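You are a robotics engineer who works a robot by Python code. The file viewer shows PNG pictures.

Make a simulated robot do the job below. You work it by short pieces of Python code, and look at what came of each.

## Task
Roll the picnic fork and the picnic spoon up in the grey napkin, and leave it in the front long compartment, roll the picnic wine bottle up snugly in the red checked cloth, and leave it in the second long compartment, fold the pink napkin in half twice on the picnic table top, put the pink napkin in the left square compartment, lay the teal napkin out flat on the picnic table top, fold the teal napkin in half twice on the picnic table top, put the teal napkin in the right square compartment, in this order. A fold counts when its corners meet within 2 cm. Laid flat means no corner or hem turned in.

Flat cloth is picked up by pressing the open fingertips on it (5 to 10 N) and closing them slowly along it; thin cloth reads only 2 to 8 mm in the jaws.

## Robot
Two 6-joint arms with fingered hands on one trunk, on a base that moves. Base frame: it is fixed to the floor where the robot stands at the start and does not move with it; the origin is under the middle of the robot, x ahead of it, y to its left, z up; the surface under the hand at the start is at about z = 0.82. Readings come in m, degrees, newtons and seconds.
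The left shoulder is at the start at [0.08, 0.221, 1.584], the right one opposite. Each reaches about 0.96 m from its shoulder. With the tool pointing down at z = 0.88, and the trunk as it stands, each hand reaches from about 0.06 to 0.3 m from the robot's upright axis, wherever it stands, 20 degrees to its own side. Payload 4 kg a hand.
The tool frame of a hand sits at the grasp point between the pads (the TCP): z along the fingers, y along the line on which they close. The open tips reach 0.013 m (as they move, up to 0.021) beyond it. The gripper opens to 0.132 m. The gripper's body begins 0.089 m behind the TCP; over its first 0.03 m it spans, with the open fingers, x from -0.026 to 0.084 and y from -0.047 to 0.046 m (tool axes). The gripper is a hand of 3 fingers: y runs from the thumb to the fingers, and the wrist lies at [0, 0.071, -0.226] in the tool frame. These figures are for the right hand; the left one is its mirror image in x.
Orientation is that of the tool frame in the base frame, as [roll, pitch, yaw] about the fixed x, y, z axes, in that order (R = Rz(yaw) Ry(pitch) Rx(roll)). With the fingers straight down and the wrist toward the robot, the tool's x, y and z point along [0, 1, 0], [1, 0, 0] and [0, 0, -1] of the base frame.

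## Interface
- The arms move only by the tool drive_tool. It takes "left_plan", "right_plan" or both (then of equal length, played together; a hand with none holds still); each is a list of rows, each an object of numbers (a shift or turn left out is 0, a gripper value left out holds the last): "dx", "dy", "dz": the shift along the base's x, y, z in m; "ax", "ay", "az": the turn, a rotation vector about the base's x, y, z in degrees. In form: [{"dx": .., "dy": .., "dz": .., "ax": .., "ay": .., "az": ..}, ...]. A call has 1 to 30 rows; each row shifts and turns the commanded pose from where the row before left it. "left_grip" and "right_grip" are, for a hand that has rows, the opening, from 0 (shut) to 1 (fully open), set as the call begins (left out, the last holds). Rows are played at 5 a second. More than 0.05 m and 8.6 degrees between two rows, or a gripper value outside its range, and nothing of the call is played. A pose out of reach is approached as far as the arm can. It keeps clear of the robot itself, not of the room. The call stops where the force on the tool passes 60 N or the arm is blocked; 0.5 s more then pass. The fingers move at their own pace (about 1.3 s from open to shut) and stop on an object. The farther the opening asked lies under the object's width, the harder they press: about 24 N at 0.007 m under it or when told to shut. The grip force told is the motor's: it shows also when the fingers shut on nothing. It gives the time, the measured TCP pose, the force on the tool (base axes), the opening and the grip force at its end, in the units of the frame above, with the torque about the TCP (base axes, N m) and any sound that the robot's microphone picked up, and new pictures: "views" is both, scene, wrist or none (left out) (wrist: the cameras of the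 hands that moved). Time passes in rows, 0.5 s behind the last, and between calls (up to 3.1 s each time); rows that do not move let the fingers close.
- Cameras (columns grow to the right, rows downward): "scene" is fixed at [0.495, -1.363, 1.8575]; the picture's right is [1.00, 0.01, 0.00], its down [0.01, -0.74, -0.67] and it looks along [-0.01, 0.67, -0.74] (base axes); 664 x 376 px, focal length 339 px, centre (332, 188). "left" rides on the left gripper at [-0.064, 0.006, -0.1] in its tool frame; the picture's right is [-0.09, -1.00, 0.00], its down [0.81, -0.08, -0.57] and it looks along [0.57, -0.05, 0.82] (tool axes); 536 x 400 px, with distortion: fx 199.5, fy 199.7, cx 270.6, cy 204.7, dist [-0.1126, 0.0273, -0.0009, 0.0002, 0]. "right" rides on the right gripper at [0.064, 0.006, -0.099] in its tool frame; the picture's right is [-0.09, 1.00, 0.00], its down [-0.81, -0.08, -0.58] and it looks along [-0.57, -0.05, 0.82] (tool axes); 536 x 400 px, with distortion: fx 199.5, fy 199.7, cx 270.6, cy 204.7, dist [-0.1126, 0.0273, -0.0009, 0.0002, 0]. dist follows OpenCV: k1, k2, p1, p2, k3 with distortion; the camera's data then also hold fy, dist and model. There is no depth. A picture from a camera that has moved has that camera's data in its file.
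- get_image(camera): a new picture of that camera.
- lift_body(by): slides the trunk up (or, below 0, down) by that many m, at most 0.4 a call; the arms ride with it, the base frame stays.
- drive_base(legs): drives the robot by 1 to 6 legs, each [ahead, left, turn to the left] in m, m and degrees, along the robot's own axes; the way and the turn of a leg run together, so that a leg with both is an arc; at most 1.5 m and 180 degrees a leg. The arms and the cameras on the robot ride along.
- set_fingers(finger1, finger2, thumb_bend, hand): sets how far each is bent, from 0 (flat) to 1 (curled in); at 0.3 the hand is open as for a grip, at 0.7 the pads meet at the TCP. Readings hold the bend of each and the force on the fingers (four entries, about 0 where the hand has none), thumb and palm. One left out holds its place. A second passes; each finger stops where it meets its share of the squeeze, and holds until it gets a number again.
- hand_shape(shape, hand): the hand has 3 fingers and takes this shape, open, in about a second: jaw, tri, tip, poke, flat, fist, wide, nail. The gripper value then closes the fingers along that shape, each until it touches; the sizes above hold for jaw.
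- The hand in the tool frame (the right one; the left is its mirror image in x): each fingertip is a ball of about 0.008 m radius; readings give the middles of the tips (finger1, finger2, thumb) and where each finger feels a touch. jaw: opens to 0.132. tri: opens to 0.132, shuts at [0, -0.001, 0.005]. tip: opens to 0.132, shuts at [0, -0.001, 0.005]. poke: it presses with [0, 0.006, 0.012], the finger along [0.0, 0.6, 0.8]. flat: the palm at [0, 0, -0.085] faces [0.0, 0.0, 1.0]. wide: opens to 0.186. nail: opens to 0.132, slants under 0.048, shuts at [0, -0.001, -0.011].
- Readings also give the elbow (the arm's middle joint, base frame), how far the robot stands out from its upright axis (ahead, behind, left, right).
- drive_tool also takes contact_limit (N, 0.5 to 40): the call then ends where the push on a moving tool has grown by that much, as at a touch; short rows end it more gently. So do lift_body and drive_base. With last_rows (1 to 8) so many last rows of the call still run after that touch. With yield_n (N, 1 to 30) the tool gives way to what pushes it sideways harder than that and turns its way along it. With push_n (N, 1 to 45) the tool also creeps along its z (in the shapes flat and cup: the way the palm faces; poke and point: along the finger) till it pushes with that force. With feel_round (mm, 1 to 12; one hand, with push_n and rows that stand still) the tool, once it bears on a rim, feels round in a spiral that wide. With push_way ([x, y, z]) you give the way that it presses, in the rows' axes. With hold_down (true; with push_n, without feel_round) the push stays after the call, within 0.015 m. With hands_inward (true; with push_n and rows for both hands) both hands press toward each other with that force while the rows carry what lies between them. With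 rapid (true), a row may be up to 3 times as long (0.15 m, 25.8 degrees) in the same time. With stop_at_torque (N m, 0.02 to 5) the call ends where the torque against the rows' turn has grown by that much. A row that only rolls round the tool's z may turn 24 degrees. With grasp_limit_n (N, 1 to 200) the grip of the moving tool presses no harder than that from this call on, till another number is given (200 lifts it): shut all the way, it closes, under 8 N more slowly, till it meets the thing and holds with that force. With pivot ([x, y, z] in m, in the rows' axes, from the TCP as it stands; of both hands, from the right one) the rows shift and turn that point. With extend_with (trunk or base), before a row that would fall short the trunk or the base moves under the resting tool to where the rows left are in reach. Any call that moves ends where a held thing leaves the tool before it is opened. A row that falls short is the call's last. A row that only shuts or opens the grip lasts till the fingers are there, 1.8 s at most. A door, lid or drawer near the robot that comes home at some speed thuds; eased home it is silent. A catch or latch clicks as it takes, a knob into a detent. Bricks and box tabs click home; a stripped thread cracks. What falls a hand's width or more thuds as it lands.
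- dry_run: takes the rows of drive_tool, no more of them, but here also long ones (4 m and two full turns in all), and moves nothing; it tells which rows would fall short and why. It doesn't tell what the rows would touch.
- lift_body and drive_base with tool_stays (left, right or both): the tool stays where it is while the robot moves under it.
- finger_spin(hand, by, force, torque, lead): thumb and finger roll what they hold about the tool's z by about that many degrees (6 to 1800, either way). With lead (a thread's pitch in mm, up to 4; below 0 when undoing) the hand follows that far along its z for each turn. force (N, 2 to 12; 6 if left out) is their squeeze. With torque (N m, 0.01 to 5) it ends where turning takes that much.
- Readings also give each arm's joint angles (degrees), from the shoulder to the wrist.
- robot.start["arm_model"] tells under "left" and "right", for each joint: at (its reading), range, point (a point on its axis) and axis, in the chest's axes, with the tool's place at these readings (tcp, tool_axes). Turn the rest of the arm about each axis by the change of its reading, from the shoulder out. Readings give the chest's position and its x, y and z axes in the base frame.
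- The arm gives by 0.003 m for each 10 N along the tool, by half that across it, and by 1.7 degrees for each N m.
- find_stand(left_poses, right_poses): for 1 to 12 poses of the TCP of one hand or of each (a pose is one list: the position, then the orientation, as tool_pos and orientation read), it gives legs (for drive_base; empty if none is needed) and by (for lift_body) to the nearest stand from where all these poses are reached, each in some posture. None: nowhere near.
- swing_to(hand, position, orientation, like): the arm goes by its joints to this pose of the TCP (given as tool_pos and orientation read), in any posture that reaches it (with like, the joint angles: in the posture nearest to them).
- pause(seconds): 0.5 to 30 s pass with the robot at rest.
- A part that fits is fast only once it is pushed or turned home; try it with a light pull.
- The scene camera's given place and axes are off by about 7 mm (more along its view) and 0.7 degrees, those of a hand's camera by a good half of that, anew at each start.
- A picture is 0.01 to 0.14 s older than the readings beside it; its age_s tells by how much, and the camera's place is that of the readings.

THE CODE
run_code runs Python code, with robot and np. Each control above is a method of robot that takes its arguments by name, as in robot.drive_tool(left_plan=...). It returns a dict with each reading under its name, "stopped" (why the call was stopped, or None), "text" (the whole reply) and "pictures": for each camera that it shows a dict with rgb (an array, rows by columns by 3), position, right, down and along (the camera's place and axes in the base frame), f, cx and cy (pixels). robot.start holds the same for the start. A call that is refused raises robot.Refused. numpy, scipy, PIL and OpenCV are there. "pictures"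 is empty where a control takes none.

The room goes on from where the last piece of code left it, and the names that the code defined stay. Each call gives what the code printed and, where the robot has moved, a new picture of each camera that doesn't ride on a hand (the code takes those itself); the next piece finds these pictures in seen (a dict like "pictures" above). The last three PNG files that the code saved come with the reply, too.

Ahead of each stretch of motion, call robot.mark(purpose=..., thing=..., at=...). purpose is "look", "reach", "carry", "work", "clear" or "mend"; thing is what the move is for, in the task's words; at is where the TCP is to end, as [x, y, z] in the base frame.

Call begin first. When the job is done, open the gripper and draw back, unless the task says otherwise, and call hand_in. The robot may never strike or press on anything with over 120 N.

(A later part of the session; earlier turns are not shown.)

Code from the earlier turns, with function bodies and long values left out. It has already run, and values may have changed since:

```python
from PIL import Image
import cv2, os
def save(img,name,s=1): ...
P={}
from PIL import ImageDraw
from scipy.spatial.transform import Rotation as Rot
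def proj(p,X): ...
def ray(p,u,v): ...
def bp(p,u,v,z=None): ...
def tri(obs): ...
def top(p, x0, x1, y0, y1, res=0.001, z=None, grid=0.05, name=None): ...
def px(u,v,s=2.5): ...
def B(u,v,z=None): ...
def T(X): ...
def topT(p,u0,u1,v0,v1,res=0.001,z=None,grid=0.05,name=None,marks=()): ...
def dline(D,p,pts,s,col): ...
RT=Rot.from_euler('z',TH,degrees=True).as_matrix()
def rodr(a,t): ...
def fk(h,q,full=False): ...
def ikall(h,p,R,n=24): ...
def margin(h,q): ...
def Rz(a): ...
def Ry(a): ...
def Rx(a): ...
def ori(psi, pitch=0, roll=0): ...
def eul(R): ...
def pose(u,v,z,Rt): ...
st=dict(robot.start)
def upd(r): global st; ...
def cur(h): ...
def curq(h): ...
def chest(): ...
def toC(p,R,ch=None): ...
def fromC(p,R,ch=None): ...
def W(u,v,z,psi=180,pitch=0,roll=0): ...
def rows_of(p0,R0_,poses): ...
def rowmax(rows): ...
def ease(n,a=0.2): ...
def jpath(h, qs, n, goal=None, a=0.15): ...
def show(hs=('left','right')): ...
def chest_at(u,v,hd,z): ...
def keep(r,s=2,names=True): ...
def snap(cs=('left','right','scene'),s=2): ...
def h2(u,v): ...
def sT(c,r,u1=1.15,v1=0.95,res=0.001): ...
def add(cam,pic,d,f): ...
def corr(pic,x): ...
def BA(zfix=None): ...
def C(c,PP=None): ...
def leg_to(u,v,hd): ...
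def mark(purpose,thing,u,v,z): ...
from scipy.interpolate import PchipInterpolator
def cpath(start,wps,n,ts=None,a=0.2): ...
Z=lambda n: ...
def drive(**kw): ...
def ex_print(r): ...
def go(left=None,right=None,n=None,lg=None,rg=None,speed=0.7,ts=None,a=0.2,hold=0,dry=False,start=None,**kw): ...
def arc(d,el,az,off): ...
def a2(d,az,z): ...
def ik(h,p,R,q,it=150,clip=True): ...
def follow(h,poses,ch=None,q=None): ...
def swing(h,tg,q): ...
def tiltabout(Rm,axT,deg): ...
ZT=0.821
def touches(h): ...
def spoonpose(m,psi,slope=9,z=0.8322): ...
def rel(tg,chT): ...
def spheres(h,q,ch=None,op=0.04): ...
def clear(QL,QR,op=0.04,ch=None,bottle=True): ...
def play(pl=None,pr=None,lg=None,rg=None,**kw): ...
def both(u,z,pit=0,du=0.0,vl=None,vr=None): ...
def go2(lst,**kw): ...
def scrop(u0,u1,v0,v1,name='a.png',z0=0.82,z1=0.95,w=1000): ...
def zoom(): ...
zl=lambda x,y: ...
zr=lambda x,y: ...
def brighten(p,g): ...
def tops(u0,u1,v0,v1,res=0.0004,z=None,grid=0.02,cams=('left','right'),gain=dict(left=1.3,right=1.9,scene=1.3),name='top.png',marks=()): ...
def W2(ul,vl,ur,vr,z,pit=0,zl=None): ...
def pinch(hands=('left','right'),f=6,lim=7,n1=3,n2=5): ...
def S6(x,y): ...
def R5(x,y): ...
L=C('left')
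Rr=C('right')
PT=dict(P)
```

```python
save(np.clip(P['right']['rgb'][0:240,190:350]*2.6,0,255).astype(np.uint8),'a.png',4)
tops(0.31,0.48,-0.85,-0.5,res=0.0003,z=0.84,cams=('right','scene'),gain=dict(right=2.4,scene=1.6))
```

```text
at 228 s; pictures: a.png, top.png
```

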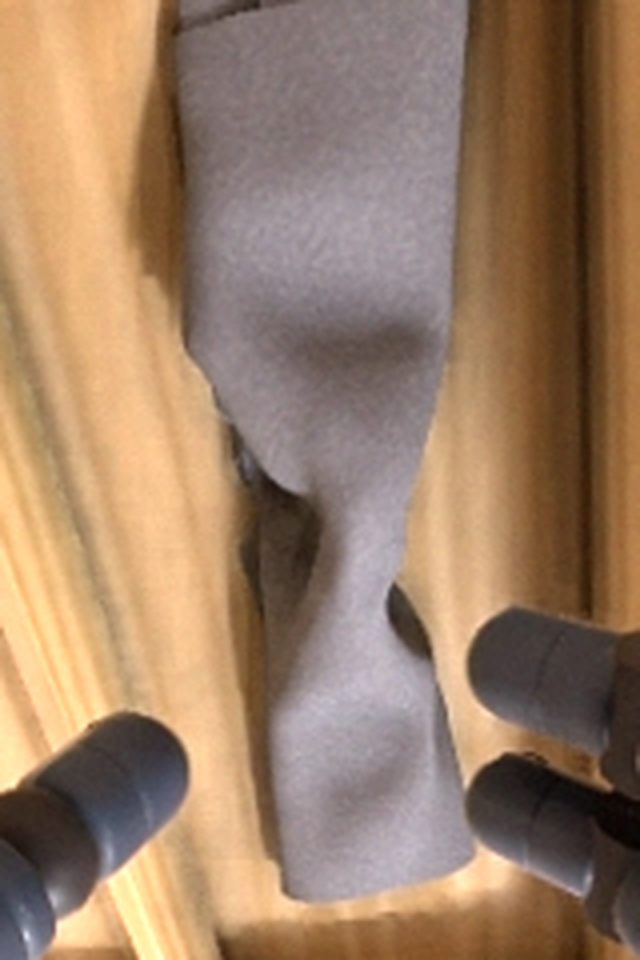

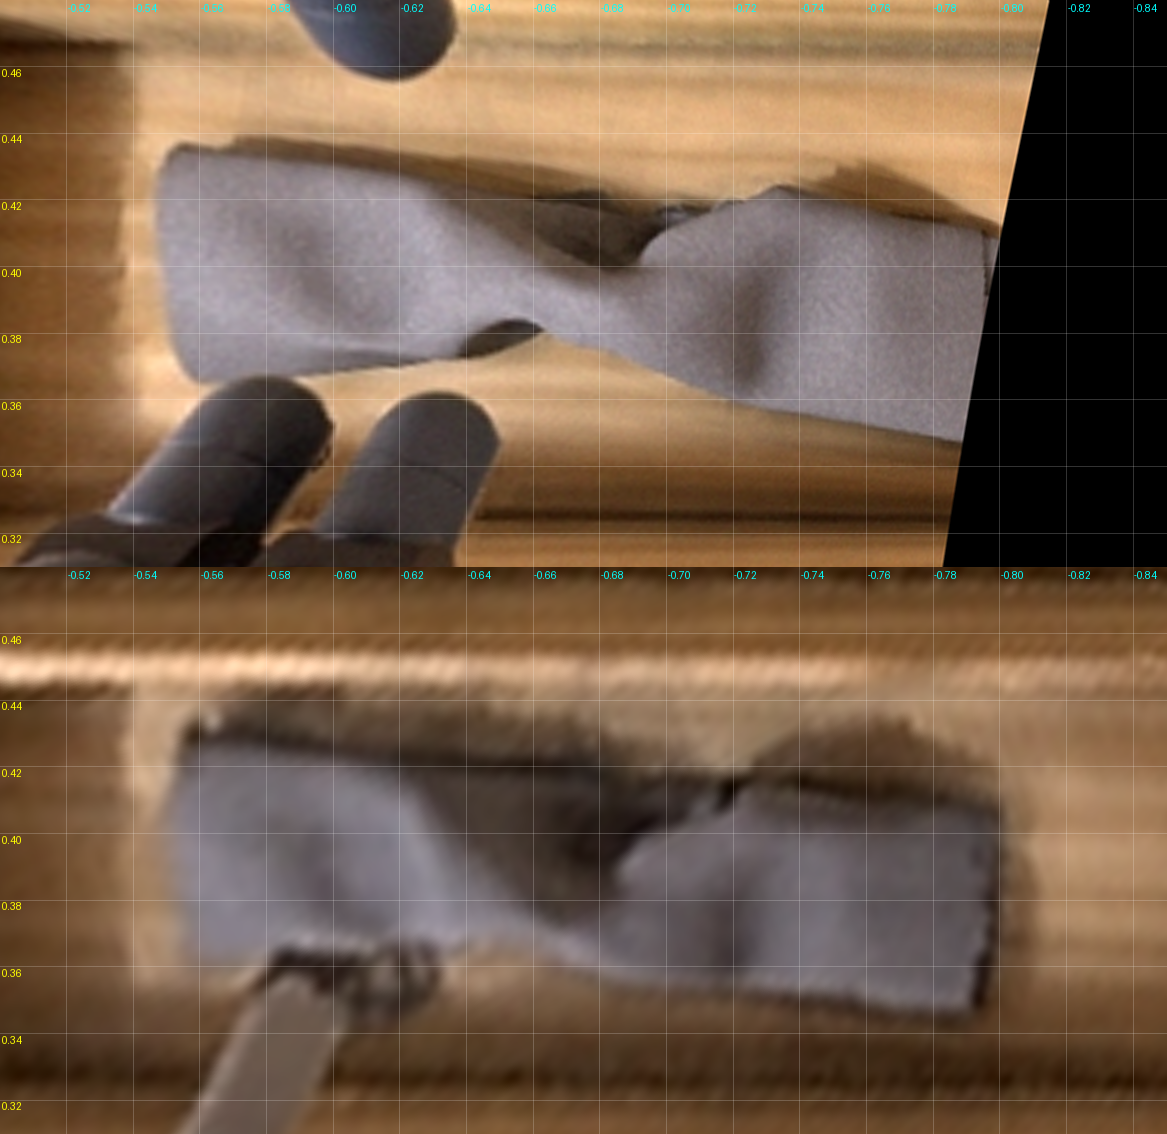

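```python
def side(u,v,z,az,dn=0,h='left'):
    # fingers horizontal at azimuth az (0 = away, + = left), tipped down by dn, camera up
    a=Rz(az)@np.array([np.cos(np.radians(dn)),0,-np.sin(np.radians(dn))]);up=Rz(az)@np.array([np.sin(np.radians(dn)),0,np.cos(np.radians(dn))])
    x=-up if h=='left' else up
    return B(u,v,z),RT@np.c_[x,np.cross(a,x),a]
print(st['trunk travel left (down, up)'])
for (bu,bv,cz) in [(-0.05,-0.08,1.42),(0.0,-0.08,1.36),(-0.05,0.1,1.42),(-0.05,0.3,1.45)]:
    ch=chest_at(bu,bv,0,cz)
    print('stand',bu,bv,cz)
    for az in(-30,0,30,50):
        print('  az',az,[ (q.round().tolist()) for q in ikall('left',*toC(*side(0.543,0.581,0.915,az),ch),n=14)])
    print('  lay',[q.round().tolist() for q in ikall('left',*toC(*W(0.49,-0.136,0.852,-181),ch),n=14)])
```

```text
[-0.755, 0.085]
stand -0.05 -0.08 1.42
  az -30 []
  az 0 []
  az 30 [[54.0, 23.0, 42.0, 101.0, -67.0, -27.0], [54.0, 23.0, 42.0, -79.0, 67.0, 153.0]]
  az 50 [[45.0, 15.0, 55.0, -64.0, 40.0, 147.0], [45.0, 15.0, 55.0, 116.0, -40.0, -33.0]]
  lay [[-35.0, 15.0, 83.0, -24.0, -65.0, -142.0], [-35.0, 15.0, 83.0, 156.0, 65.0, 38.0]]
stand 0.0 -0.08 1.36
  az -30 []
  az 0 [[65.0, 40.0, 24.0, 83.0, -104.0, -27.0], [65.0, 40.0, 23.0, -97.0, 104.0, 153.0]]
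  az 30 [[59.0, 13.0, 69.0, -87.0, 69.0, 171.0], [59.0, 13.0, 69.0, 93.0, -69.0, -9.0]]
  az 50 [[50.0, 5.0, 78.0, -83.0, 40.0, 170.0], [50.0, 5.0, 78.0, 97.0, -40.0, -10.0]]
  lay [[-39.0, 10.0, 100.0, 156.0, 78.0, 37.0], [-39.0, 10.0, 100.0, -24.0, -78.0, -143.0]]
stand -0.05 0.1 1.42
  az -30 []
  az 0 [[49.0, 14.0, 56.0, 90.0, -89.0, -20.0], [49.0, 14.0, 56.0, -90.0, 89.0, 160.0]]
  az 30 [[36.0, -1.0, 75.0, -76.0, 48.0, 159.0], [36.0, -1.0, 75.0, 104.0, -48.0, -21.0]]
  az 50 [[23.0, -3.0, 77.0, 140.0, -20.0, -52.0], [23.0, -3.0, 77.0, -40.0, 20.0, 128.0]]
  lay [[-50.0, 39.0, 45.0, 146.0, 60.0, 60.0], [-50.0, 39.0, 45.0, -34.0, -60.0, -120.0]]
stand -0.05 0.3 1.45
  az -30 [[34.0, 14.0, 50.0, -96.0, 102.0, 154.0], [34.0, 14.0, 50.0, 84.0, -102.0, -26.0]]
  az 0 [[24.0, -4.0, 73.0, -80.0, 66.0, 157.0], [24.0, -4.0, 73.0, 100.0, -66.0, -23.0]]
  az 30 [[2.0, -9.0, 78.0, 151.0, -24.0, -63.0], [1.0, -9.0, 78.0, -29.0, 24.0, 117.0]]
  az 50 [[-12.0, -4.0, 72.0, 49.0, 30.0, 46.0], [-12.0, -4.0, 72.0, -131.0, -30.0, -134.0]]
  lay []
at 228 s; pictures: none, as the robot has not moved
```

```python
Rr=C('right',PT)
# tool pose at PT: recover from camera mount
pr=PT['right'];cp=P['right'];pT,RTl=cur('right')
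Mc=lambda p:np.c_[p['right'],p['down'],p['along']]
Rt=Mc(pr)@Mc(cp).T@RTl;pt=pr['position']+Mc(pr)@Mc(cp).T@(pT-cp['position'])
def ontool(pic,pt,Rt,u,v,x):
    o=Rt.T@(pic['position']-pt);d=Rt.T@ray(pic,u,v);return o+d*(x-o[0])/d[0]
for nm,a,x in[('DIP',(648,328),0.021),('DIP out',(683,330),0.021),('PIP',(772,395),0.022),('PIP out',(826,405),0.022),('thumb j',(340,462),0.011),('thumb out',(295,490),0.011),('mid back',(720,352),0.012),('dist back',(610,318),0.012)]:
    print(nm,ontool(Rr,pt,Rt,*h2(*a),x).round(4))
# side view rectified on the plane x=0.014
ys=np.arange(-0.08,0.08,0.0002);zs=np.arange(-0.1,0.02,0.0002);Y,Zz=np.meshgrid(ys,zs)
X=np.stack([np.full_like(Y,0.014),Y,Zz],-1)@Rt.T+pt
uv=proj(Rr,X).astype(np.float32);im=cv2.remap(np.clip(Rr['rgb']*2.6,0,255).astype(np.uint8),uv[...,0],uv[...,1],cv2.INTER_CUBIC)
I=Image.fromarray(im);D=ImageDraw.Draw(I,'RGBA')
for y in np.arange(-0.08,0.08,0.01):D.line([((y+0.08)/0.0002,0),((y+0.08)/0.0002,600)],fill=(255,255,0,70));D.text(((y+0.08)/0.0002,2),'%.2f'%y,fill=(255,255,0))
for z in np.arange(-0.1,0.02,0.01):D.line([(0,(z+0.1)/0.0002),(800,(z+0.1)/0.0002)],fill=(255,255,0,70));D.text((2,(z+0.1)/0.0002),'%.2f'%z,fill=(255,255,0))
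I.save('a.png')
```

```text
DIP [ 0.021  0.027 -0.009]
DIP out [ 0.021  0.035 -0.012]
PIP [ 0.022  0.042 -0.043]
PIP out [ 0.022  0.05  -0.047]
thumb j [ 0.011 -0.043 -0.04 ]
thumb out [ 0.011 -0.05  -0.048]
mid back [ 0.012  0.047 -0.008]
dist back [0.012 0.022 0.02 ]
at 228 s; pictures: a.png
```

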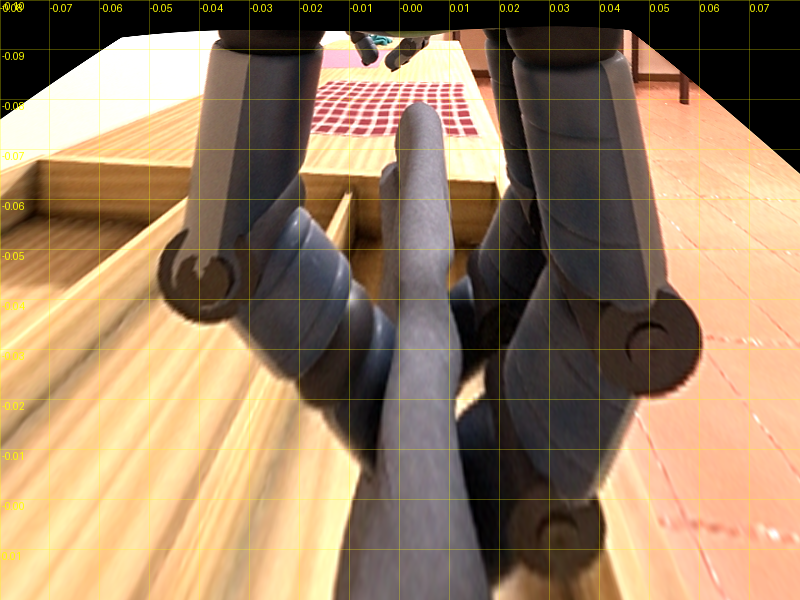

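```python
QL0=np.array([-30,10,90,-25,-65,-140.]);QR0=QL0*np.array([1,1,1,1,1,1.])
print(curq('left'),curq('right'))
def feas(h,pose,ch,seeds):
    best=None
    for s in seeds:
        q,e=ik(h,*toC(*pose,ch),s)
        if e<1e-3 and q[4]<0 and q[2]>24 and margin(h,q)>3:return q
    return None
seeds=[QL0,[-50,10,90,-90,-50,-80],[54,23,42,101,-67,-27],[-60,0,110,-120,-60,-50]]
vb=-0.106
tasks={'A':('left',side(0.543,0.581,0.915,42)),'B':('left',W(0.49,-0.136,0.852,-181)),'C':('left',W(0.318,vb+0.095,0.835,-180)),'c':('left',W(0.36,vb+0.095,0.98,-180)),'D':('left',W(0.55,vb+0.095,0.875,-180,-10)),
'E':('left',W(0.47,-0.15,0.9,-180,55)),'e':('left',W(0.84,-0.15,0.9,-180,55)),'F':('left',W(0.76,-0.136,0.855,-180,0))}
for cz in(1.52,1.47,1.42,1.37,1.32):
    print(cz,' | '.join('%5.2f '%bu+''.join(k if feas(h,p,chest_at(bu,vb,0,cz),seeds) is not None else '.' for k,(h,p) in tasks.items()) for bu in(-0.12,-0.07,-0.02,0.03,0.08,0.13,0.18)))
```

```text
[ -11.2   -5.8  124.4  -14.7  -81.1 -159.3] [ -37.9   -4.6  112.1  -27.3  -77.4 -137.8]
1.52 -0.12 .BCcDE.. | -0.07 .BCcDE.. | -0.02 .BCcDE.. |  0.03 .BCcDE.. |  0.08 .BCcDE.. |  0.13 .BCcDE.F |  0.18 ABCcDEeF
1.47 -0.12 .BCcDE.. | -0.07 .BCcDE.. | -0.02 .BCcDE.. |  0.03 ABCcDE.. |  0.08 ABCcDE.F |  0.13 ABCcDEeF |  0.18 ABC.DEeF
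1.42 -0.12 .BCcDE.. | -0.07 ABCcDE.. | -0.02 ABCcDE.. |  0.03 ABCcDE.. |  0.08 ABC.DEeF |  0.13 ABC.DEeF |  0.18 ABC.DEeF
1.37 -0.12 ABCcDE.. | -0.07 ABCcDE.. | -0.02 ABCcDE.. |  0.03 ABC.DEeF |  0.08 ABC.DEeF |  0.13 ABC.DEeF |  0.18 ABC.DEeF
1.32 -0.12 ABCcDE.. | -0.07 ABCcDE.. | -0.02 ABC.DEe. |  0.03 ABC.DEeF |  0.08 ABC.DEeF |  0.13 AB..DEeF |  0.18 AB..DEeF
at 228 s; pictures: none, as the robot has not moved
```

```python
for bu,cz in[(0.09,1.45),(0.06,1.42),(0.11,1.46),(0.07,1.44)]:
    ch=chest_at(bu,vb,0,cz);print(bu,cz)
    for k,(h,p) in tasks.items():
        q=feas(h,p,ch,seeds);print('  ',k,None if q is None else q.round())
```

```text
0.09 1.45
   A [ 67.  10.  56. 101. -67. -26.]
   B [ -45.   -4.  101.  -29.  -69. -132.]
   C [ -59.  -36.  122.  -37.  -67. -112.]
   c [ -47.  -30.  143.  -28.  -84. -137.]
   D [ -20.   -1.  103.  -10.  -74. -160.]
   E [-75. -14.  92. -98. -76. -77.]
   e [ -31.   30.   36. -130.  -42.  -45.]
   F [ -26.   34.   48.  -22.  -48. -144.]
0.06 1.42
   A [ 63.   9.  63. 100. -63. -20.]
   B [ -42.   -1.  103.  -26.  -71. -137.]
   C [ -50.  -34.  126.  -32.  -67. -124.]
   c None
   D [ -19.    3.  103.   -9.  -78. -162.]
   E [-69. -13.  97. -98. -70. -81.]
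   e [ -29.   33.   36. -128.  -39.  -47.]
   F [ -25.   39.   44.  -21.  -48. -146.]
0.11 1.46
   A [ 70.   9.  55. 100. -70. -27.]
   B [ -48.   -7.  102.  -30.  -68. -129.]
   C [ -66.  -37.  120.  -39.  -70. -104.]
   c [ -52.  -33.  143.  -31.  -84. -131.]
   D [ -21.   -4.  105.  -11.  -73. -158.]
   E [-79. -14.  90. -97. -80. -76.]
   e [ -32.   27.   40. -128.  -42.  -46.]
   F [ -27.   30.   53.  -23.  -49. -144.]
0.07 1.44
   A [ 64.  10.  58. 101. -64. -25.]
   B [ -43.   -2.  101.  -27.  -69. -135.]
   C [ -53.  -35.  123.  -34.  -66. -119.]
   c [ -42.  -27.  143.  -26.  -85. -142.]
   D [ -19.    2.  102.  -10.  -75. -161.]
   E [-71. -13.  93. -98. -72. -78.]
   e [ -30.   34.   31. -132.  -42.  -42.]
   F [ -25.   38.   43.  -22.  -46. -144.]
at 228 s; pictures: none, as the robot has not moved
```

```python
mark('reach','picnic wine bottle',0.543,0.581,0.915)
r=upd(robot.drive_base(legs=[leg_to(0.075,-0.106,0)]));ex_print(r)
r=upd(robot.lift_body(by=1.45-st['chest position'][2]));ex_print(r);show()
snap()
tops(0.26,0.78,-0.32,0.1,res=0.0008,cams=('left','right','scene'))
```

```text
left uvz [0.533 0.071 0.979] z-ax [ 0.   -0.01 -1.  ] y-ax [-0.98 -0.22 -0.  ] F [-0.8  0.7 -0.1] open 0.0151 grip 0.1 q [ -11.   -6.  124.  -15.  -81. -159.] ff [0.0, 0.1, 0.1, 0.1, 0.0, 0.1]
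right uvz [ 0.498 -0.118  0.915] z-ax [ 0.01 -0.   -1.  ] y-ax [-1.    0.09 -0.01] F [-0.3 -0.   0. ] open 0.0399 grip 0.1 q [ -38.   -4.  112.  -27.  -78. -138.] ff [0.0, 0.0, 0.1, 0.0, 0.0, 0.0]
t 232.2 stopped None base [ 0.07  -0.109] 0.5 chest z 1.4498
at 232 s; pictures: scene, left.png, right.png, top.png
```

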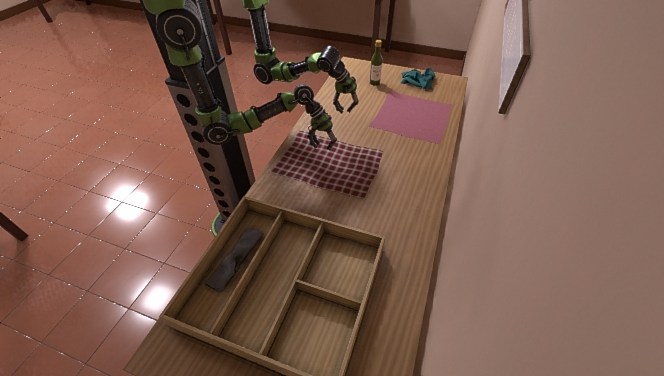

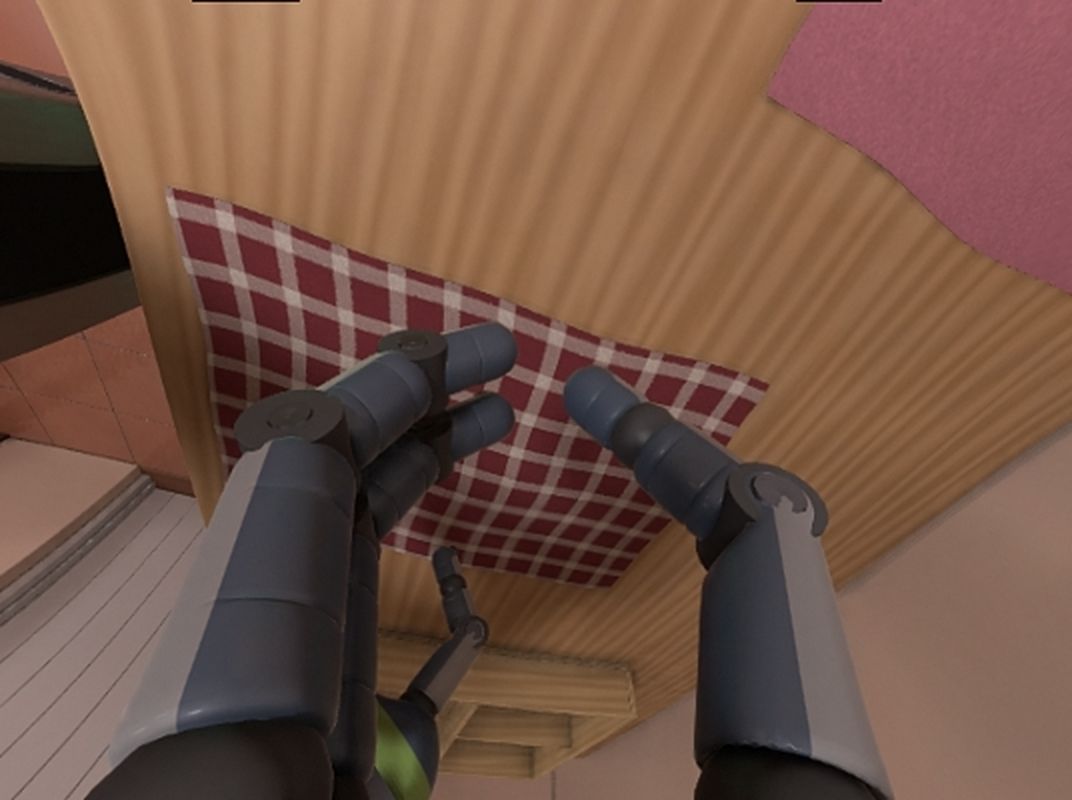

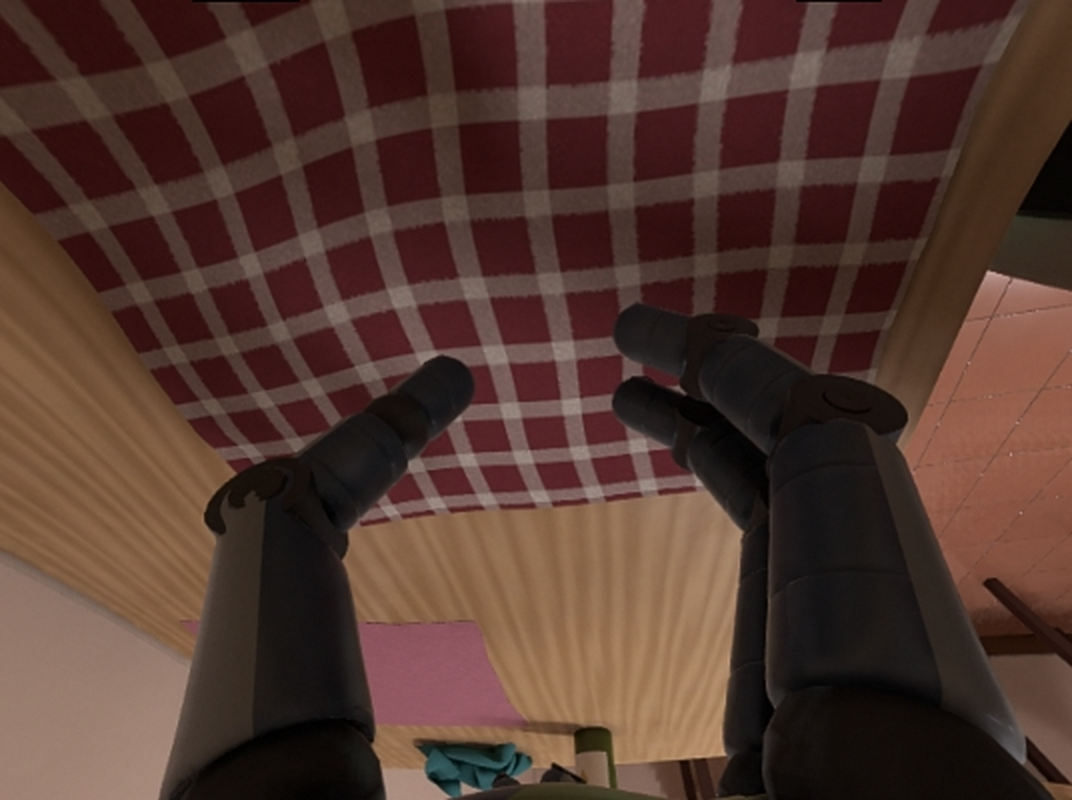

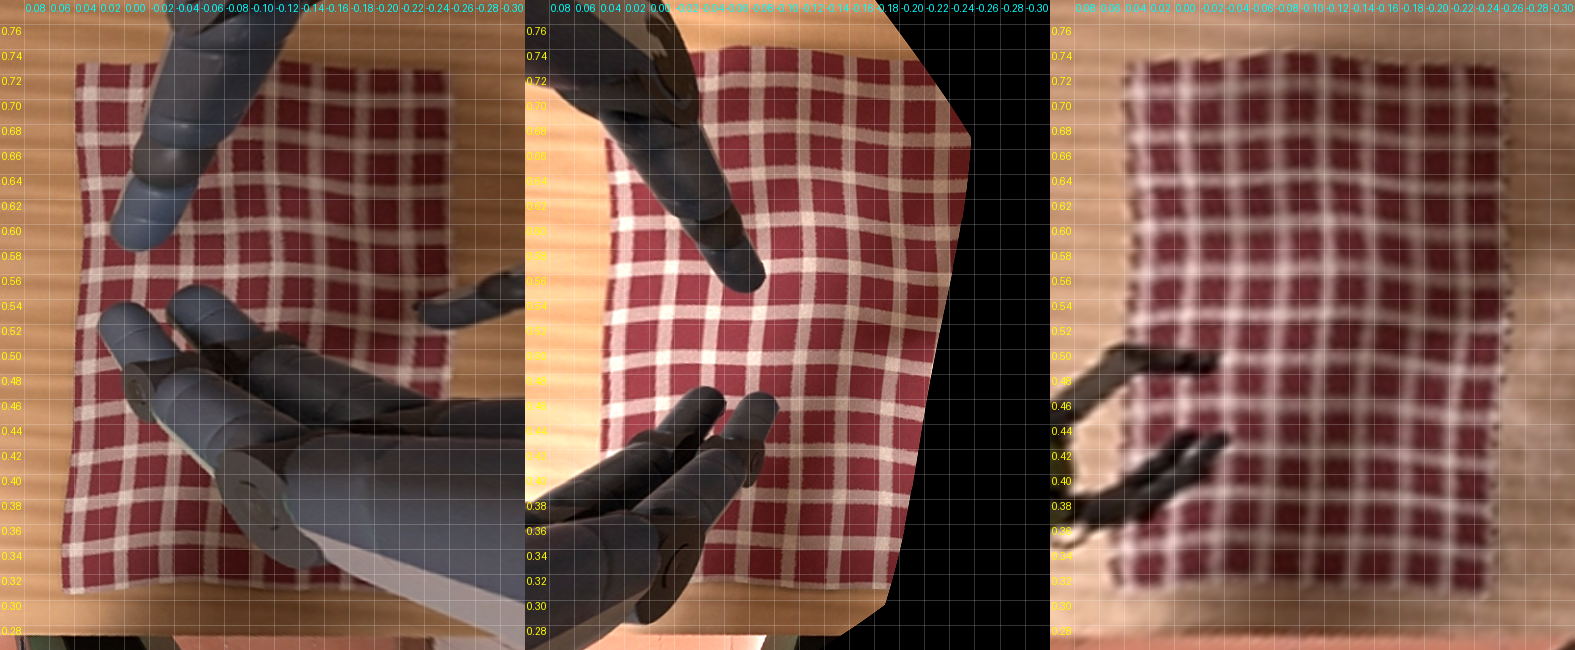

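```python
AZ=42;DN=6
g=side(0.543,0.581,0.909,AZ,DN);pre=(g[0]-0.10*g[1][:,2],g[1])
qg=feas('left',g,None,[[64,10,58,101,-64,-25]]);qp=feas('left',pre,None,[qg]);print(qg.round(),qp.round())
park=W(0.335,-0.235,0.93,180)
n=20
pl=jpath('left',[qp],n);pr_=cpath(cur('right'),[park],n)
print(np.array([T(p[0]) for p in pl]).round(3)[::2]);print(rowmax(rows_of(*cur('left'),pl)))
QL,e1=follow('left',pl);QR,e2=follow('right',pr_);print(e1,e2,QR[-1].round())
clear(QL,QR,op=0.112);
print('\n'.join(l for l in robot.dry_run(left_plan=rows_of(*cur('left'),pl),right_plan=rows_of(*cur('right'),pr_))['text'].split('\n') if 'fingertips' not in l))
```

```text
[ 63.  10.  59.  96. -62. -17.] [ 70.  -5.  80.  91. -68. -11.]
[[0.534 0.069 0.973]
 [0.54  0.061 0.953]
 [0.556 0.06  0.945]
 [0.58  0.077 0.952]
 [0.605 0.12  0.967]
 [0.62  0.188 0.98 ]
 [0.617 0.275 0.984]
 [0.588 0.368 0.975]
 [0.536 0.452 0.952]
 [0.481 0.506 0.925]]
(np.float64(0.05104907134696104), np.float64(15.427997228801209))
6.282530300661825e-05 9.125759772087545e-05 [ -40.  -38.  138.  -26.  -70. -138.]
min hand-hand 0.075 bottle 0.044 table L 0.064 R 0.082
every row is in reach
at 232 s; pictures: scene
```

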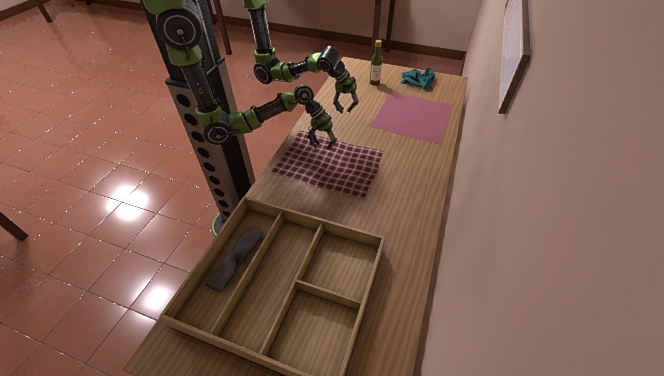

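```python
pre=(g[0]-0.11*g[1][:,2],g[1])
n=20
pl=cpath(cur('left'),[pre],n)
QL,e1=follow('left',pl);print(e1,rowmax(rows_of(*cur('left'),pl)));print(QL.round()[::2]);clear(QL,QR,op=0.112);
```

```text
0.13328789466116103 (np.float64(0.026027094143225654), np.float64(5.856045623384696))
[[ -11.   -6.  125.  -15.  -80. -161.]
 [  -9.  -10.  126.  -17.  -75. -168.]
 [  -5.  -15.  127.  -18.  -65. -172.]
 [  -1.  -20.  127.  -21.  -53. -172.]
 [   3.  -25.  124.  -26.  -38. -172.]
 [   9.  -29.  117.  -39.  -19. -172.]
 [  38.  -26.  114. -122.   29. -122.]
 [  53.  -22.  105. -100.   43. -157.]
 [  64.  -15.   94.  -92.   59. -172.]
 [  70.   -9.   86.  -91.   67. -172.]]
min hand-hand 0.070 bottle 0.092 table L 0.047 R 0.082
at 232 s; pictures: none, as the robot has not moved
```

```python
lay=W(0.49,-0.136,0.93,-181)
for az in(75,90,100,110):
  for dn in(5,15,25):
    g=side(0.543,0.581,0.909,az,dn);pre=(g[0]-0.10*g[1][:,2],g[1])
    pl=cpath(cur('left'),[pre,g],26)
    QL,e1=follow('left',pl)
    up=(g[0]+[0,0,0.06],g[1]);l2=W(0.49,-0.136,0.93,-181,0,dn)
    Q2,e2=follow('left',cpath(g,[up,l2],26),q=QL[-1])
    print(az,dn,round(e1,4),QL[-1].round(),'J6max',QL[:,4].max().round(),'J7min',QL[:,5].min().round(),'| back',round(e2,4),Q2[:,4].max().round(),Q2[:,5].min().round(),Q2[-1].round())
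```

```text
75 5 0.0919 [  39.    5.   67. -164.  -14.  -88.] J6max -9.0 J7min -172.0 | back 0.2548 85.0 -172.0 [ -38.   -0.  117. -164.   85.   29.]
75 15 0.1311 [  45.    3.   75.  -89.   11. -172.] J6max 11.0 J7min -172.0 | back 0.3003 92.0 -167.0 [ -41.    3.  115. -164.   92.   26.]
75 25 0.1807 [  46.    3.   81. -134.   19. -122.] J6max 22.0 J7min -172.0 | back 0.3443 98.0 -118.0 [ -44.    6.  113. -164.   98.   21.]
90 5 0.0496 [  36.    9.   60. -141.  -21. -123.] J6max -21.0 J7min -172.0 | back 0.1821 -13.0 -172.0 [ -45.    2.  108.  -30.  -82. -141.]
90 15 0.0975 [  37.    7.   70.  -97.  -11. -161.] J6max -11.0 J7min -172.0 | back 0.1884 -11.0 -172.0 [ -49.    6.  102.  -37.  -87. -143.]
90 25 0.1406 [  37.    7.   71.  -67.  -11. -172.] J6max -11.0 J7min -172.0 | back 0.1987 -12.0 -172.0 [ -52.   10.   95.  -44.  -92. -145.]
100 5 0.0366 [  32.   14.   53. -122.  -32. -139.] J6max -32.0 J7min -172.0 | back 0.1656 -26.0 -172.0 [ -45.    2.  108.  -30.  -82. -141.]
100 15 0.0752 [  33.   11.   64.  -94.  -25. -161.] J6max -25.0 J7min -172.0 | back 0.1693 -25.0 -172.0 [ -49.    6.  102.  -37.  -87. -143.]
100 25 0.1082 [  34.   11.   70.  -66.  -24. -172.] J6max -24.0 J7min -172.0 | back 0.1764 -25.0 -172.0 [ -52.   10.   95.  -44.  -92. -145.]
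110 5 0.0251 [  29.   22.   41. -114.  -45. -142.] J6max -45.0 J7min -172.0 | back 0.1483 -38.0 -172.0 [ -45.    2.  108.  -30.  -82. -141.]
110 15 0.0552 [  30.   18.   55.  -93.  -38. -157.] J6max -38.0 J7min -172.0 | back 0.1483 -38.0 -172.0 [ -49.    6.  102.  -37.  -87. -143.]
110 25 0.0781 [  32.   16.   65.  -71.  -35. -172.] J6max -35.0 J7min -172.0 | back 0.151 -36.0 -172.0 [ -52.   10.   95.  -44.  -92. -145.]
at 232 s; pictures: none, as the robot has not moved
```

```python
def jdense(h,Qs,m=200,ch=None):
    Q=np.array(Qs,float);L=np.r_[0,np.cumsum(np.abs(np.diff(Q,axis=0)).max(1))];L/=L[-1]
    f=PchipInterpolator(L,Q,axis=0);QQ=f(np.linspace(0,1,m));return QQ,[fromC(*fk(h,q),ch) for q in QQ]
def plen(ps):
    d=np.array([np.linalg.norm(b[0]-a[0]) for a,b in zip(ps,ps[1:])]);r=np.array([np.degrees(Rot.from_matrix(b[1]@a[1].T).magnitude()) for a,b in zip(ps,ps[1:])]);return d,r
def jp2(h,qs,n,a=0.2):
    QQ,ps=jdense(h,[curq(h)]+list(qs));d,r=plen(ps);L=np.r_[0,np.cumsum(np.hypot(d/0.05,r/8.6))];L/=L[-1]
    p0,R0_=cur(h);dp=p0-ps[0][0];dR=Rot.from_matrix(R0_@ps[0][1].T).as_rotvec();out=[]
    for s in ease(n,a):
        q=np.array([np.interp(s,L,QQ[:,i]) for i in range(6)]);p,R=fromC(*fk(h,q))
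        out.append((p+dp*(1-s),Rot.from_rotvec(dR*(1-s)).as_matrix()@R))
    return out
ql=feas('left',W(0.49,-0.136,0.92,-181,0,5),None,[QL0])
for az in(42,85,95,105):
    g=side(0.543,0.581,0.909,az,5);pre=(g[0]-0.10*g[1][:,2],g[1]);up=(g[0]+[0,0,0.06]-0.02*g[1][:,2],g[1])
    sd=[[33,12,56,-130,-27,-132]] if az>60 else [[63,10,59,96,-62,-17]]
    qg=feas('left',g,None,sd);qp=feas('left',pre,None,[qg]);qu=feas('left',up,None,[qg])
    QQ,ps=jdense('left',[curq('left'),qp]);d,r=plen(ps)
    print(az,qp.round(),qg.round(),qu.round(),'in: len %.2f rot %.0f'%(d.sum(),r.sum()));clear(QQ[::10],[QR[-1]]*20,op=0.112)
    QQ,ps=jdense('left',[qu,ql]);d,r=plen(ps);print('   back: len %.2f rot %.0f'%(d.sum(),r.sum()))
    print('   ',[(T(p).round(2).tolist(),(-(RT.T@R)[:,0]).round(1).tolist()) for p,R in ps[::33]])
```

```text
42 [ 70.  -5.  78.  93. -68. -13.] [ 63.  11.  58.  97. -62. -19.] [ 64.   3.  78.  90. -63.  -4.] in: len 0.59 rot 264
min hand-hand 0.216 bottle 0.041 table L 0.065 R 0.097
   back: len 0.87 rot 278
    [([0.53, 0.57, 0.97], [0.1, 0.1, 1.0]), ([0.65, 0.4, 0.99], [0.1, -0.6, 0.8]), ([0.7, 0.21, 0.98], [-0.3, -0.9, 0.3]), ([0.67, 0.03, 0.95], [-0.8, -0.6, -0.2]), ([0.6, -0.08, 0.91], [-0.9, 0.2, -0.4]), ([0.53, -0.12, 0.89], [-0.5, 0.8, -0.3]), ([0.49, -0.14, 0.92], [0.0, 1.0, 0.1])]
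85 [  26.   -3.   76. -124.  -22. -139.] [  39.    8.   62. -160.  -18. -105.] [  36.    1.   80. -118.   -9. -148.] in: len 0.44 rot 109
min hand-hand 0.216 bottle 0.080 table L 0.070 R 0.097
   back: len 0.78 rot 106
    [([0.54, 0.56, 0.97], [0.0, 0.1, 1.0]), ([0.6, 0.48, 0.99], [-0.2, 0.2, 0.9]), ([0.64, 0.38, 0.99], [-0.4, 0.4, 0.8]), ([0.66, 0.27, 0.97], [-0.4, 0.7, 0.6]), ([0.65, 0.13, 0.94], [-0.3, 0.8, 0.4]), ([0.59, -0.01, 0.93], [-0.2, 0.9, 0.2]), ([0.49, -0.13, 0.92], [0.0, 1.0, 0.1])]
95 [  21.    4.   68. -109.  -36. -151.] [  34.   12.   56. -129.  -27. -133.] [  31.    6.   75. -101.  -23. -163.] in: len 0.43 rot 98
min hand-hand 0.216 bottle 0.081 table L 0.070 R 0.097
   back: len 0.77 rot 96
    [([0.54, 0.56, 0.97], [-0.0, 0.1, 1.0]), ([0.6, 0.47, 0.97], [-0.2, 0.3, 0.9]), ([0.64, 0.37, 0.96], [-0.3, 0.5, 0.8]), ([0.65, 0.25, 0.94], [-0.4, 0.7, 0.7]), ([0.64, 0.11, 0.93], [-0.3, 0.8, 0.5]), ([0.58, -0.02, 0.92], [-0.2, 1.0, 0.3]), ([0.49, -0.13, 0.92], [0.0, 1.0, 0.1])]
105 [  18.   14.   55. -104.  -49. -152.] [  30.   19.   46. -117.  -39. -141.] [  28.   12.   67.  -98.  -37. -164.] in: len 0.43 rot 95
min hand-hand 0.216 bottle 0.082 table L 0.061 R 0.097
   back: len 0.76 rot 94
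    [([0.55, 0.56, 0.97], [-0.0, 0.1, 1.0]), ([0.6, 0.47, 0.96], [-0.2, 0.2, 0.9]), ([0.63, 0.36, 0.95], [-0.3, 0.5, 0.8]), ([0.65, 0.23, 0.93], [-0.4, 0.7, 0.7]), ([0.63, 0.1, 0.92], [-0.3, 0.8, 0.5]), ([0.58, -0.02, 0.91], [-0.2, 0.9, 0.3]), ([0.49, -0.13, 0.92], [0.0, 1.0, 0.1])]
at 232 s; pictures: none, as the robot has not moved
```

```python
AZ=95;DN=5
g=side(0.543,0.581,0.909,AZ,DN);pre=(g[0]-0.085*g[1][:,2],g[1])
qp=feas('left',pre,None,[[21,4,68,-109,-36,-151]])
n=18
pl=jp2('left',[qp],n);pr_=cpath(cur('right'),[W(0.335,-0.235,0.92,180)],n);print(rowmax(rows_of(*cur('left'),pl)))
mark('reach','picnic wine bottle',0.543,0.581,0.909)
play(pl,pr_,lg=0.8,rg=0.16);show();snap();scrop(0.4,0.7,0.3,0.7,z1=1.07)
```

```text
(np.float64(0.03369179374519086), np.float64(7.45887995442167))
left uvz [0.55  0.496 0.916] z-ax [-0.09  0.99 -0.08] y-ax [-1.   -0.09 -0.  ] F [-0.  -0.5 -0.3] open 0.1055 grip 0.2 q [  23.    5.   67. -112.  -34. -148.] ff [0.0, 0.1, 0.0, 0.1, 0.1, 0.0]
right uvz [ 0.334 -0.233  0.92 ] z-ax [-0. -0. -1.] y-ax [-1.    0.01 -0.  ] F [ 0.5 -0.6  0.5] open 0.0213 grip 0.1 q [ -40.  -38.  136.  -27.  -69. -136.] ff [0.0, 0.0, 0.0, 0.1, 0.1, 0.0]
t 236.2 stopped None base [ 0.07  -0.109] 0.5 chest z 1.4498
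at 236 s; pictures: scene, left.png, right.png, a.png
```

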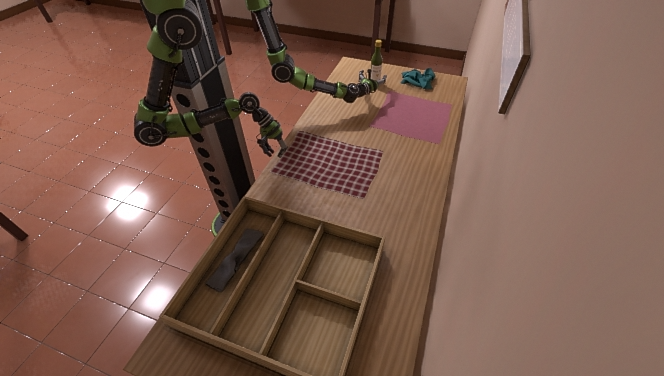

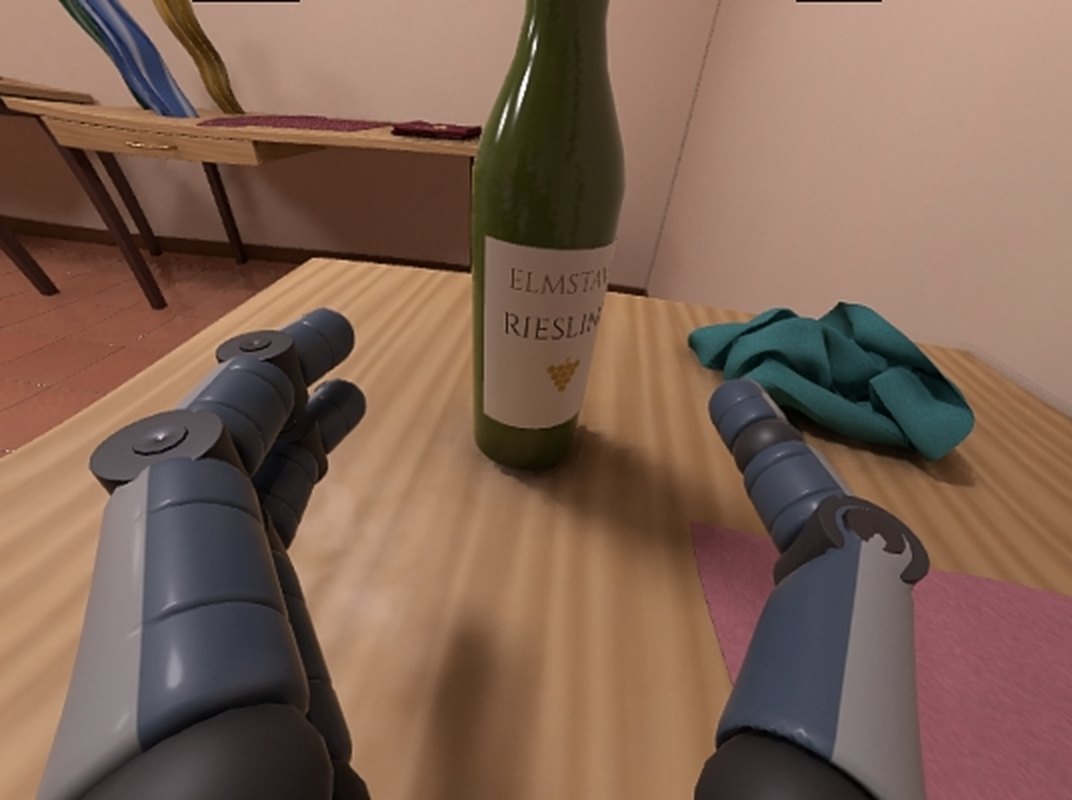

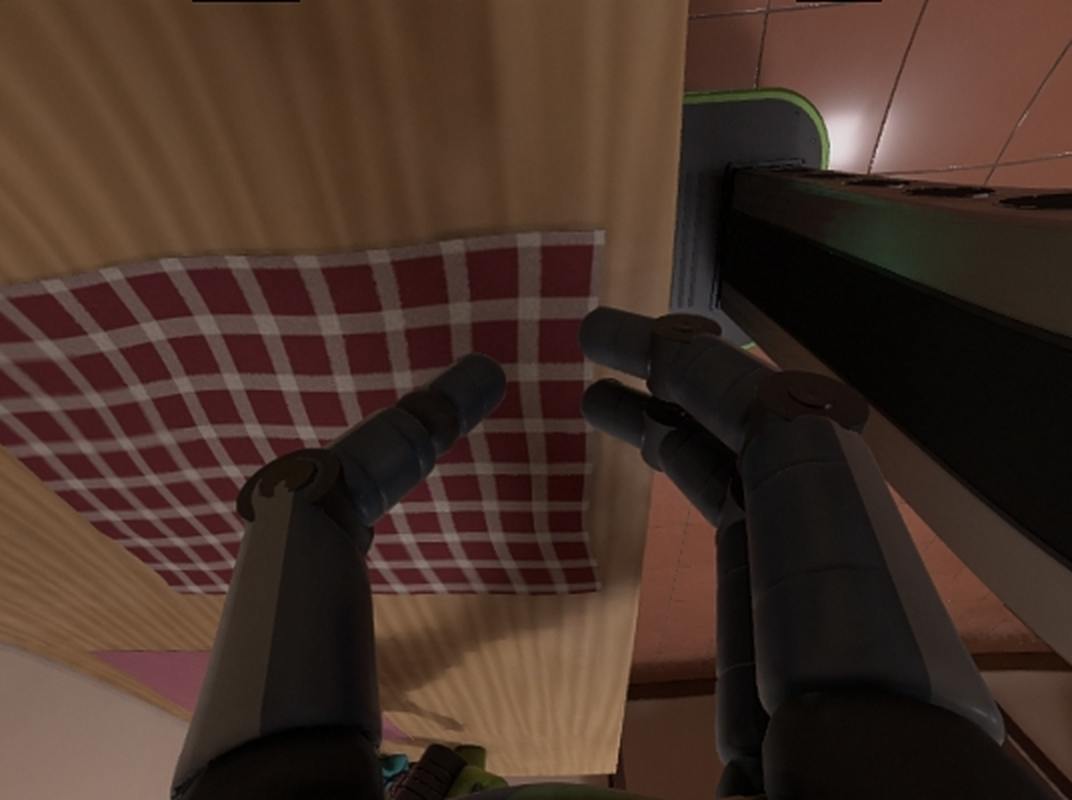

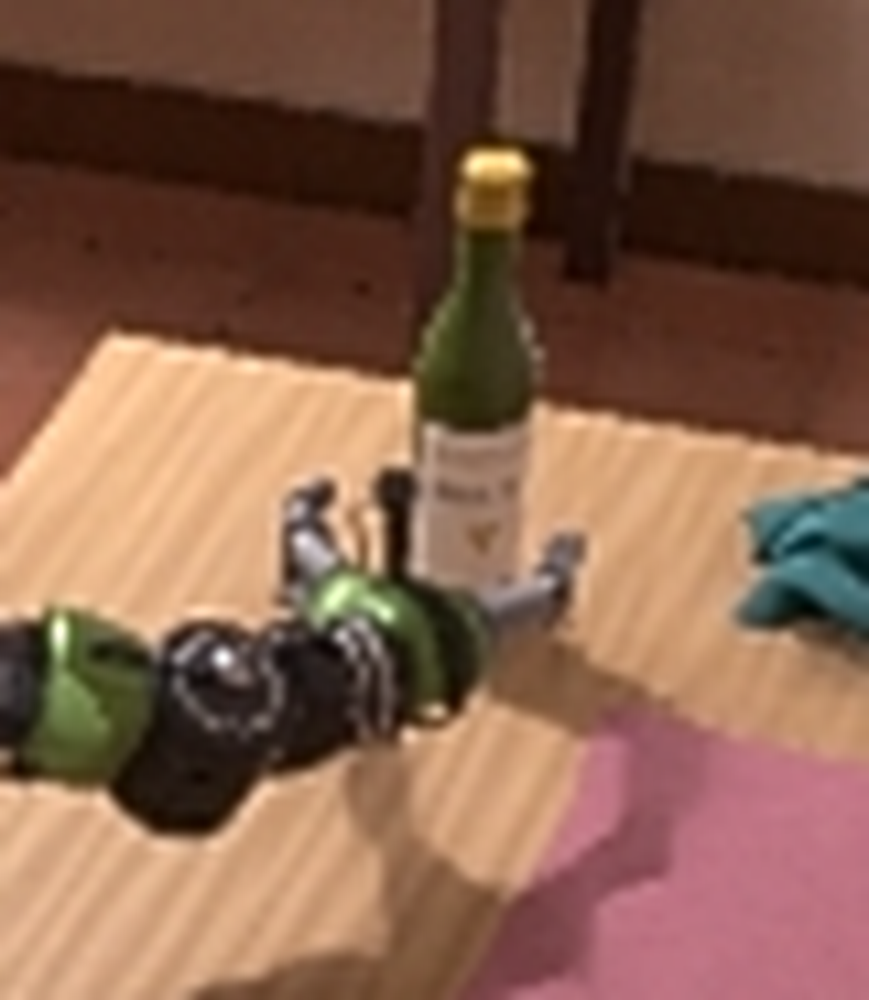

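```python
PB=dict(P);L=C('left')
def az_of(u,v):
    d=T(ray(L,*h2(u,v)));return np.arctan2(d[1],d[0]),d
o=T(L['position'])
a1=[az_of(*p)[0] for p in[(472,260),(473,330),(474,400)]];a2=[az_of(*p)[0] for p in[(618,240),(600,330),(582,410)]]
print(np.degrees(a1),np.degrees(a2))
am=(np.mean(a1)+np.mean(a2))/2;hw=(np.mean(a1)-np.mean(a2))/2
f=T(bp(L,*h2(525,469),0.823));df=np.linalg.norm((f-o)[:2]);D=df/(1-np.sin(hw));print('front',f,'axis',o[:2]+D*np.array([np.cos(am),np.sin(am)]),'R',D*np.sin(hw))
# profile on the vertical plane through the axis
ax=o[:2]+D*np.array([np.cos(am),np.sin(am)])
for p in[(624,195),(618,140),(608,70),(606,10),(474,170),(490,110),(520,40),(526,5)]:
    a,d=az_of(*p);t=D*np.cos(a-am)/np.hypot(d[0],d[1]);print(p,'r %.4f z %.3f'%(D*abs(np.sin(a-am)),o[2]+t*d[2]-ZT))
save(np.clip(P['left']['rgb'][135:250,330:500]*1.7,0,255).astype(np.uint8),'a.png',6)
```

```text
[103.446 103.411 103.45 ] [83.236 83.236 83.52 ]
front [0.544 0.552 0.823] axis [0.541 0.582] R 0.03093492330127134
(624, 195) r 0.0301 z 0.137
(618, 140) r 0.0241 z 0.156
(608, 70) r 0.0166 z 0.177
(606, 10) r 0.0131 z 0.193
(474, 170) r 0.0301 z 0.140
(490, 110) r 0.0244 z 0.161
(520, 40) r 0.0148 z 0.183
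(526, 5) r 0.0134 z 0.192
at 236 s; pictures: a.png
```

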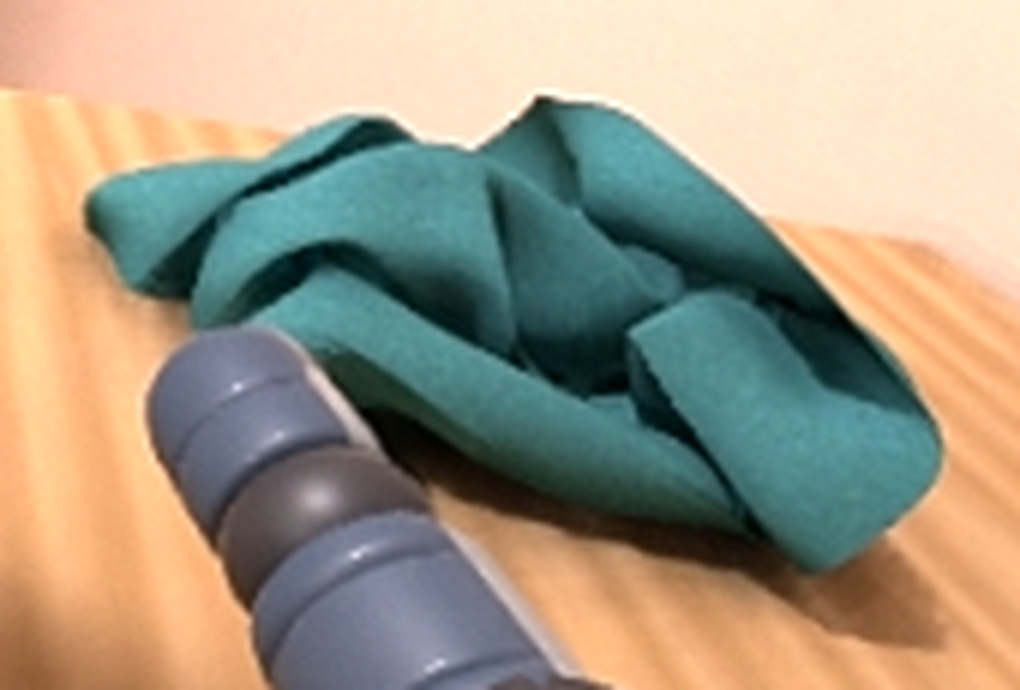

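```python
g=side(0.541,0.582,0.911,AZ,DN);g=(g[0]+0.004*g[1][:,2],g[1])
go(left=g,n=7)
drive(left_plan=Z(5),left_grip=0,grasp_limit_n=200)
show(('left',));touches('left');print(st['left_ft_torque']);snap(('left',))
```

```text
left uvz [0.54  0.588 0.908] z-ax [-0.09  0.99 -0.09] y-ax [-1.   -0.09 -0.  ] F [0.7 1.8 0.6] open 0.0489 grip 23.8 q [  35.   12.   57. -130.  -26. -132.] ff [9.8, 11.0, 0.0, 0.1, 23.5, 0.1]
t 241.4 stopped None base [ 0.07  -0.109] 0.5 chest z 1.4498
left tips [[-0.0118, 0.0322, 0.0051], [0.0121, 0.033, 0.005], [-0.0001, -0.0328, 0.0034]] touch [[-0.0114, 0.0279, 0.0028], [0.0129, 0.0286, 0.0028], [0.0007, -0.0274, 0.002]]
[-0.01, -0.02, 0.0]
at 241 s; pictures: scene, left.png
```

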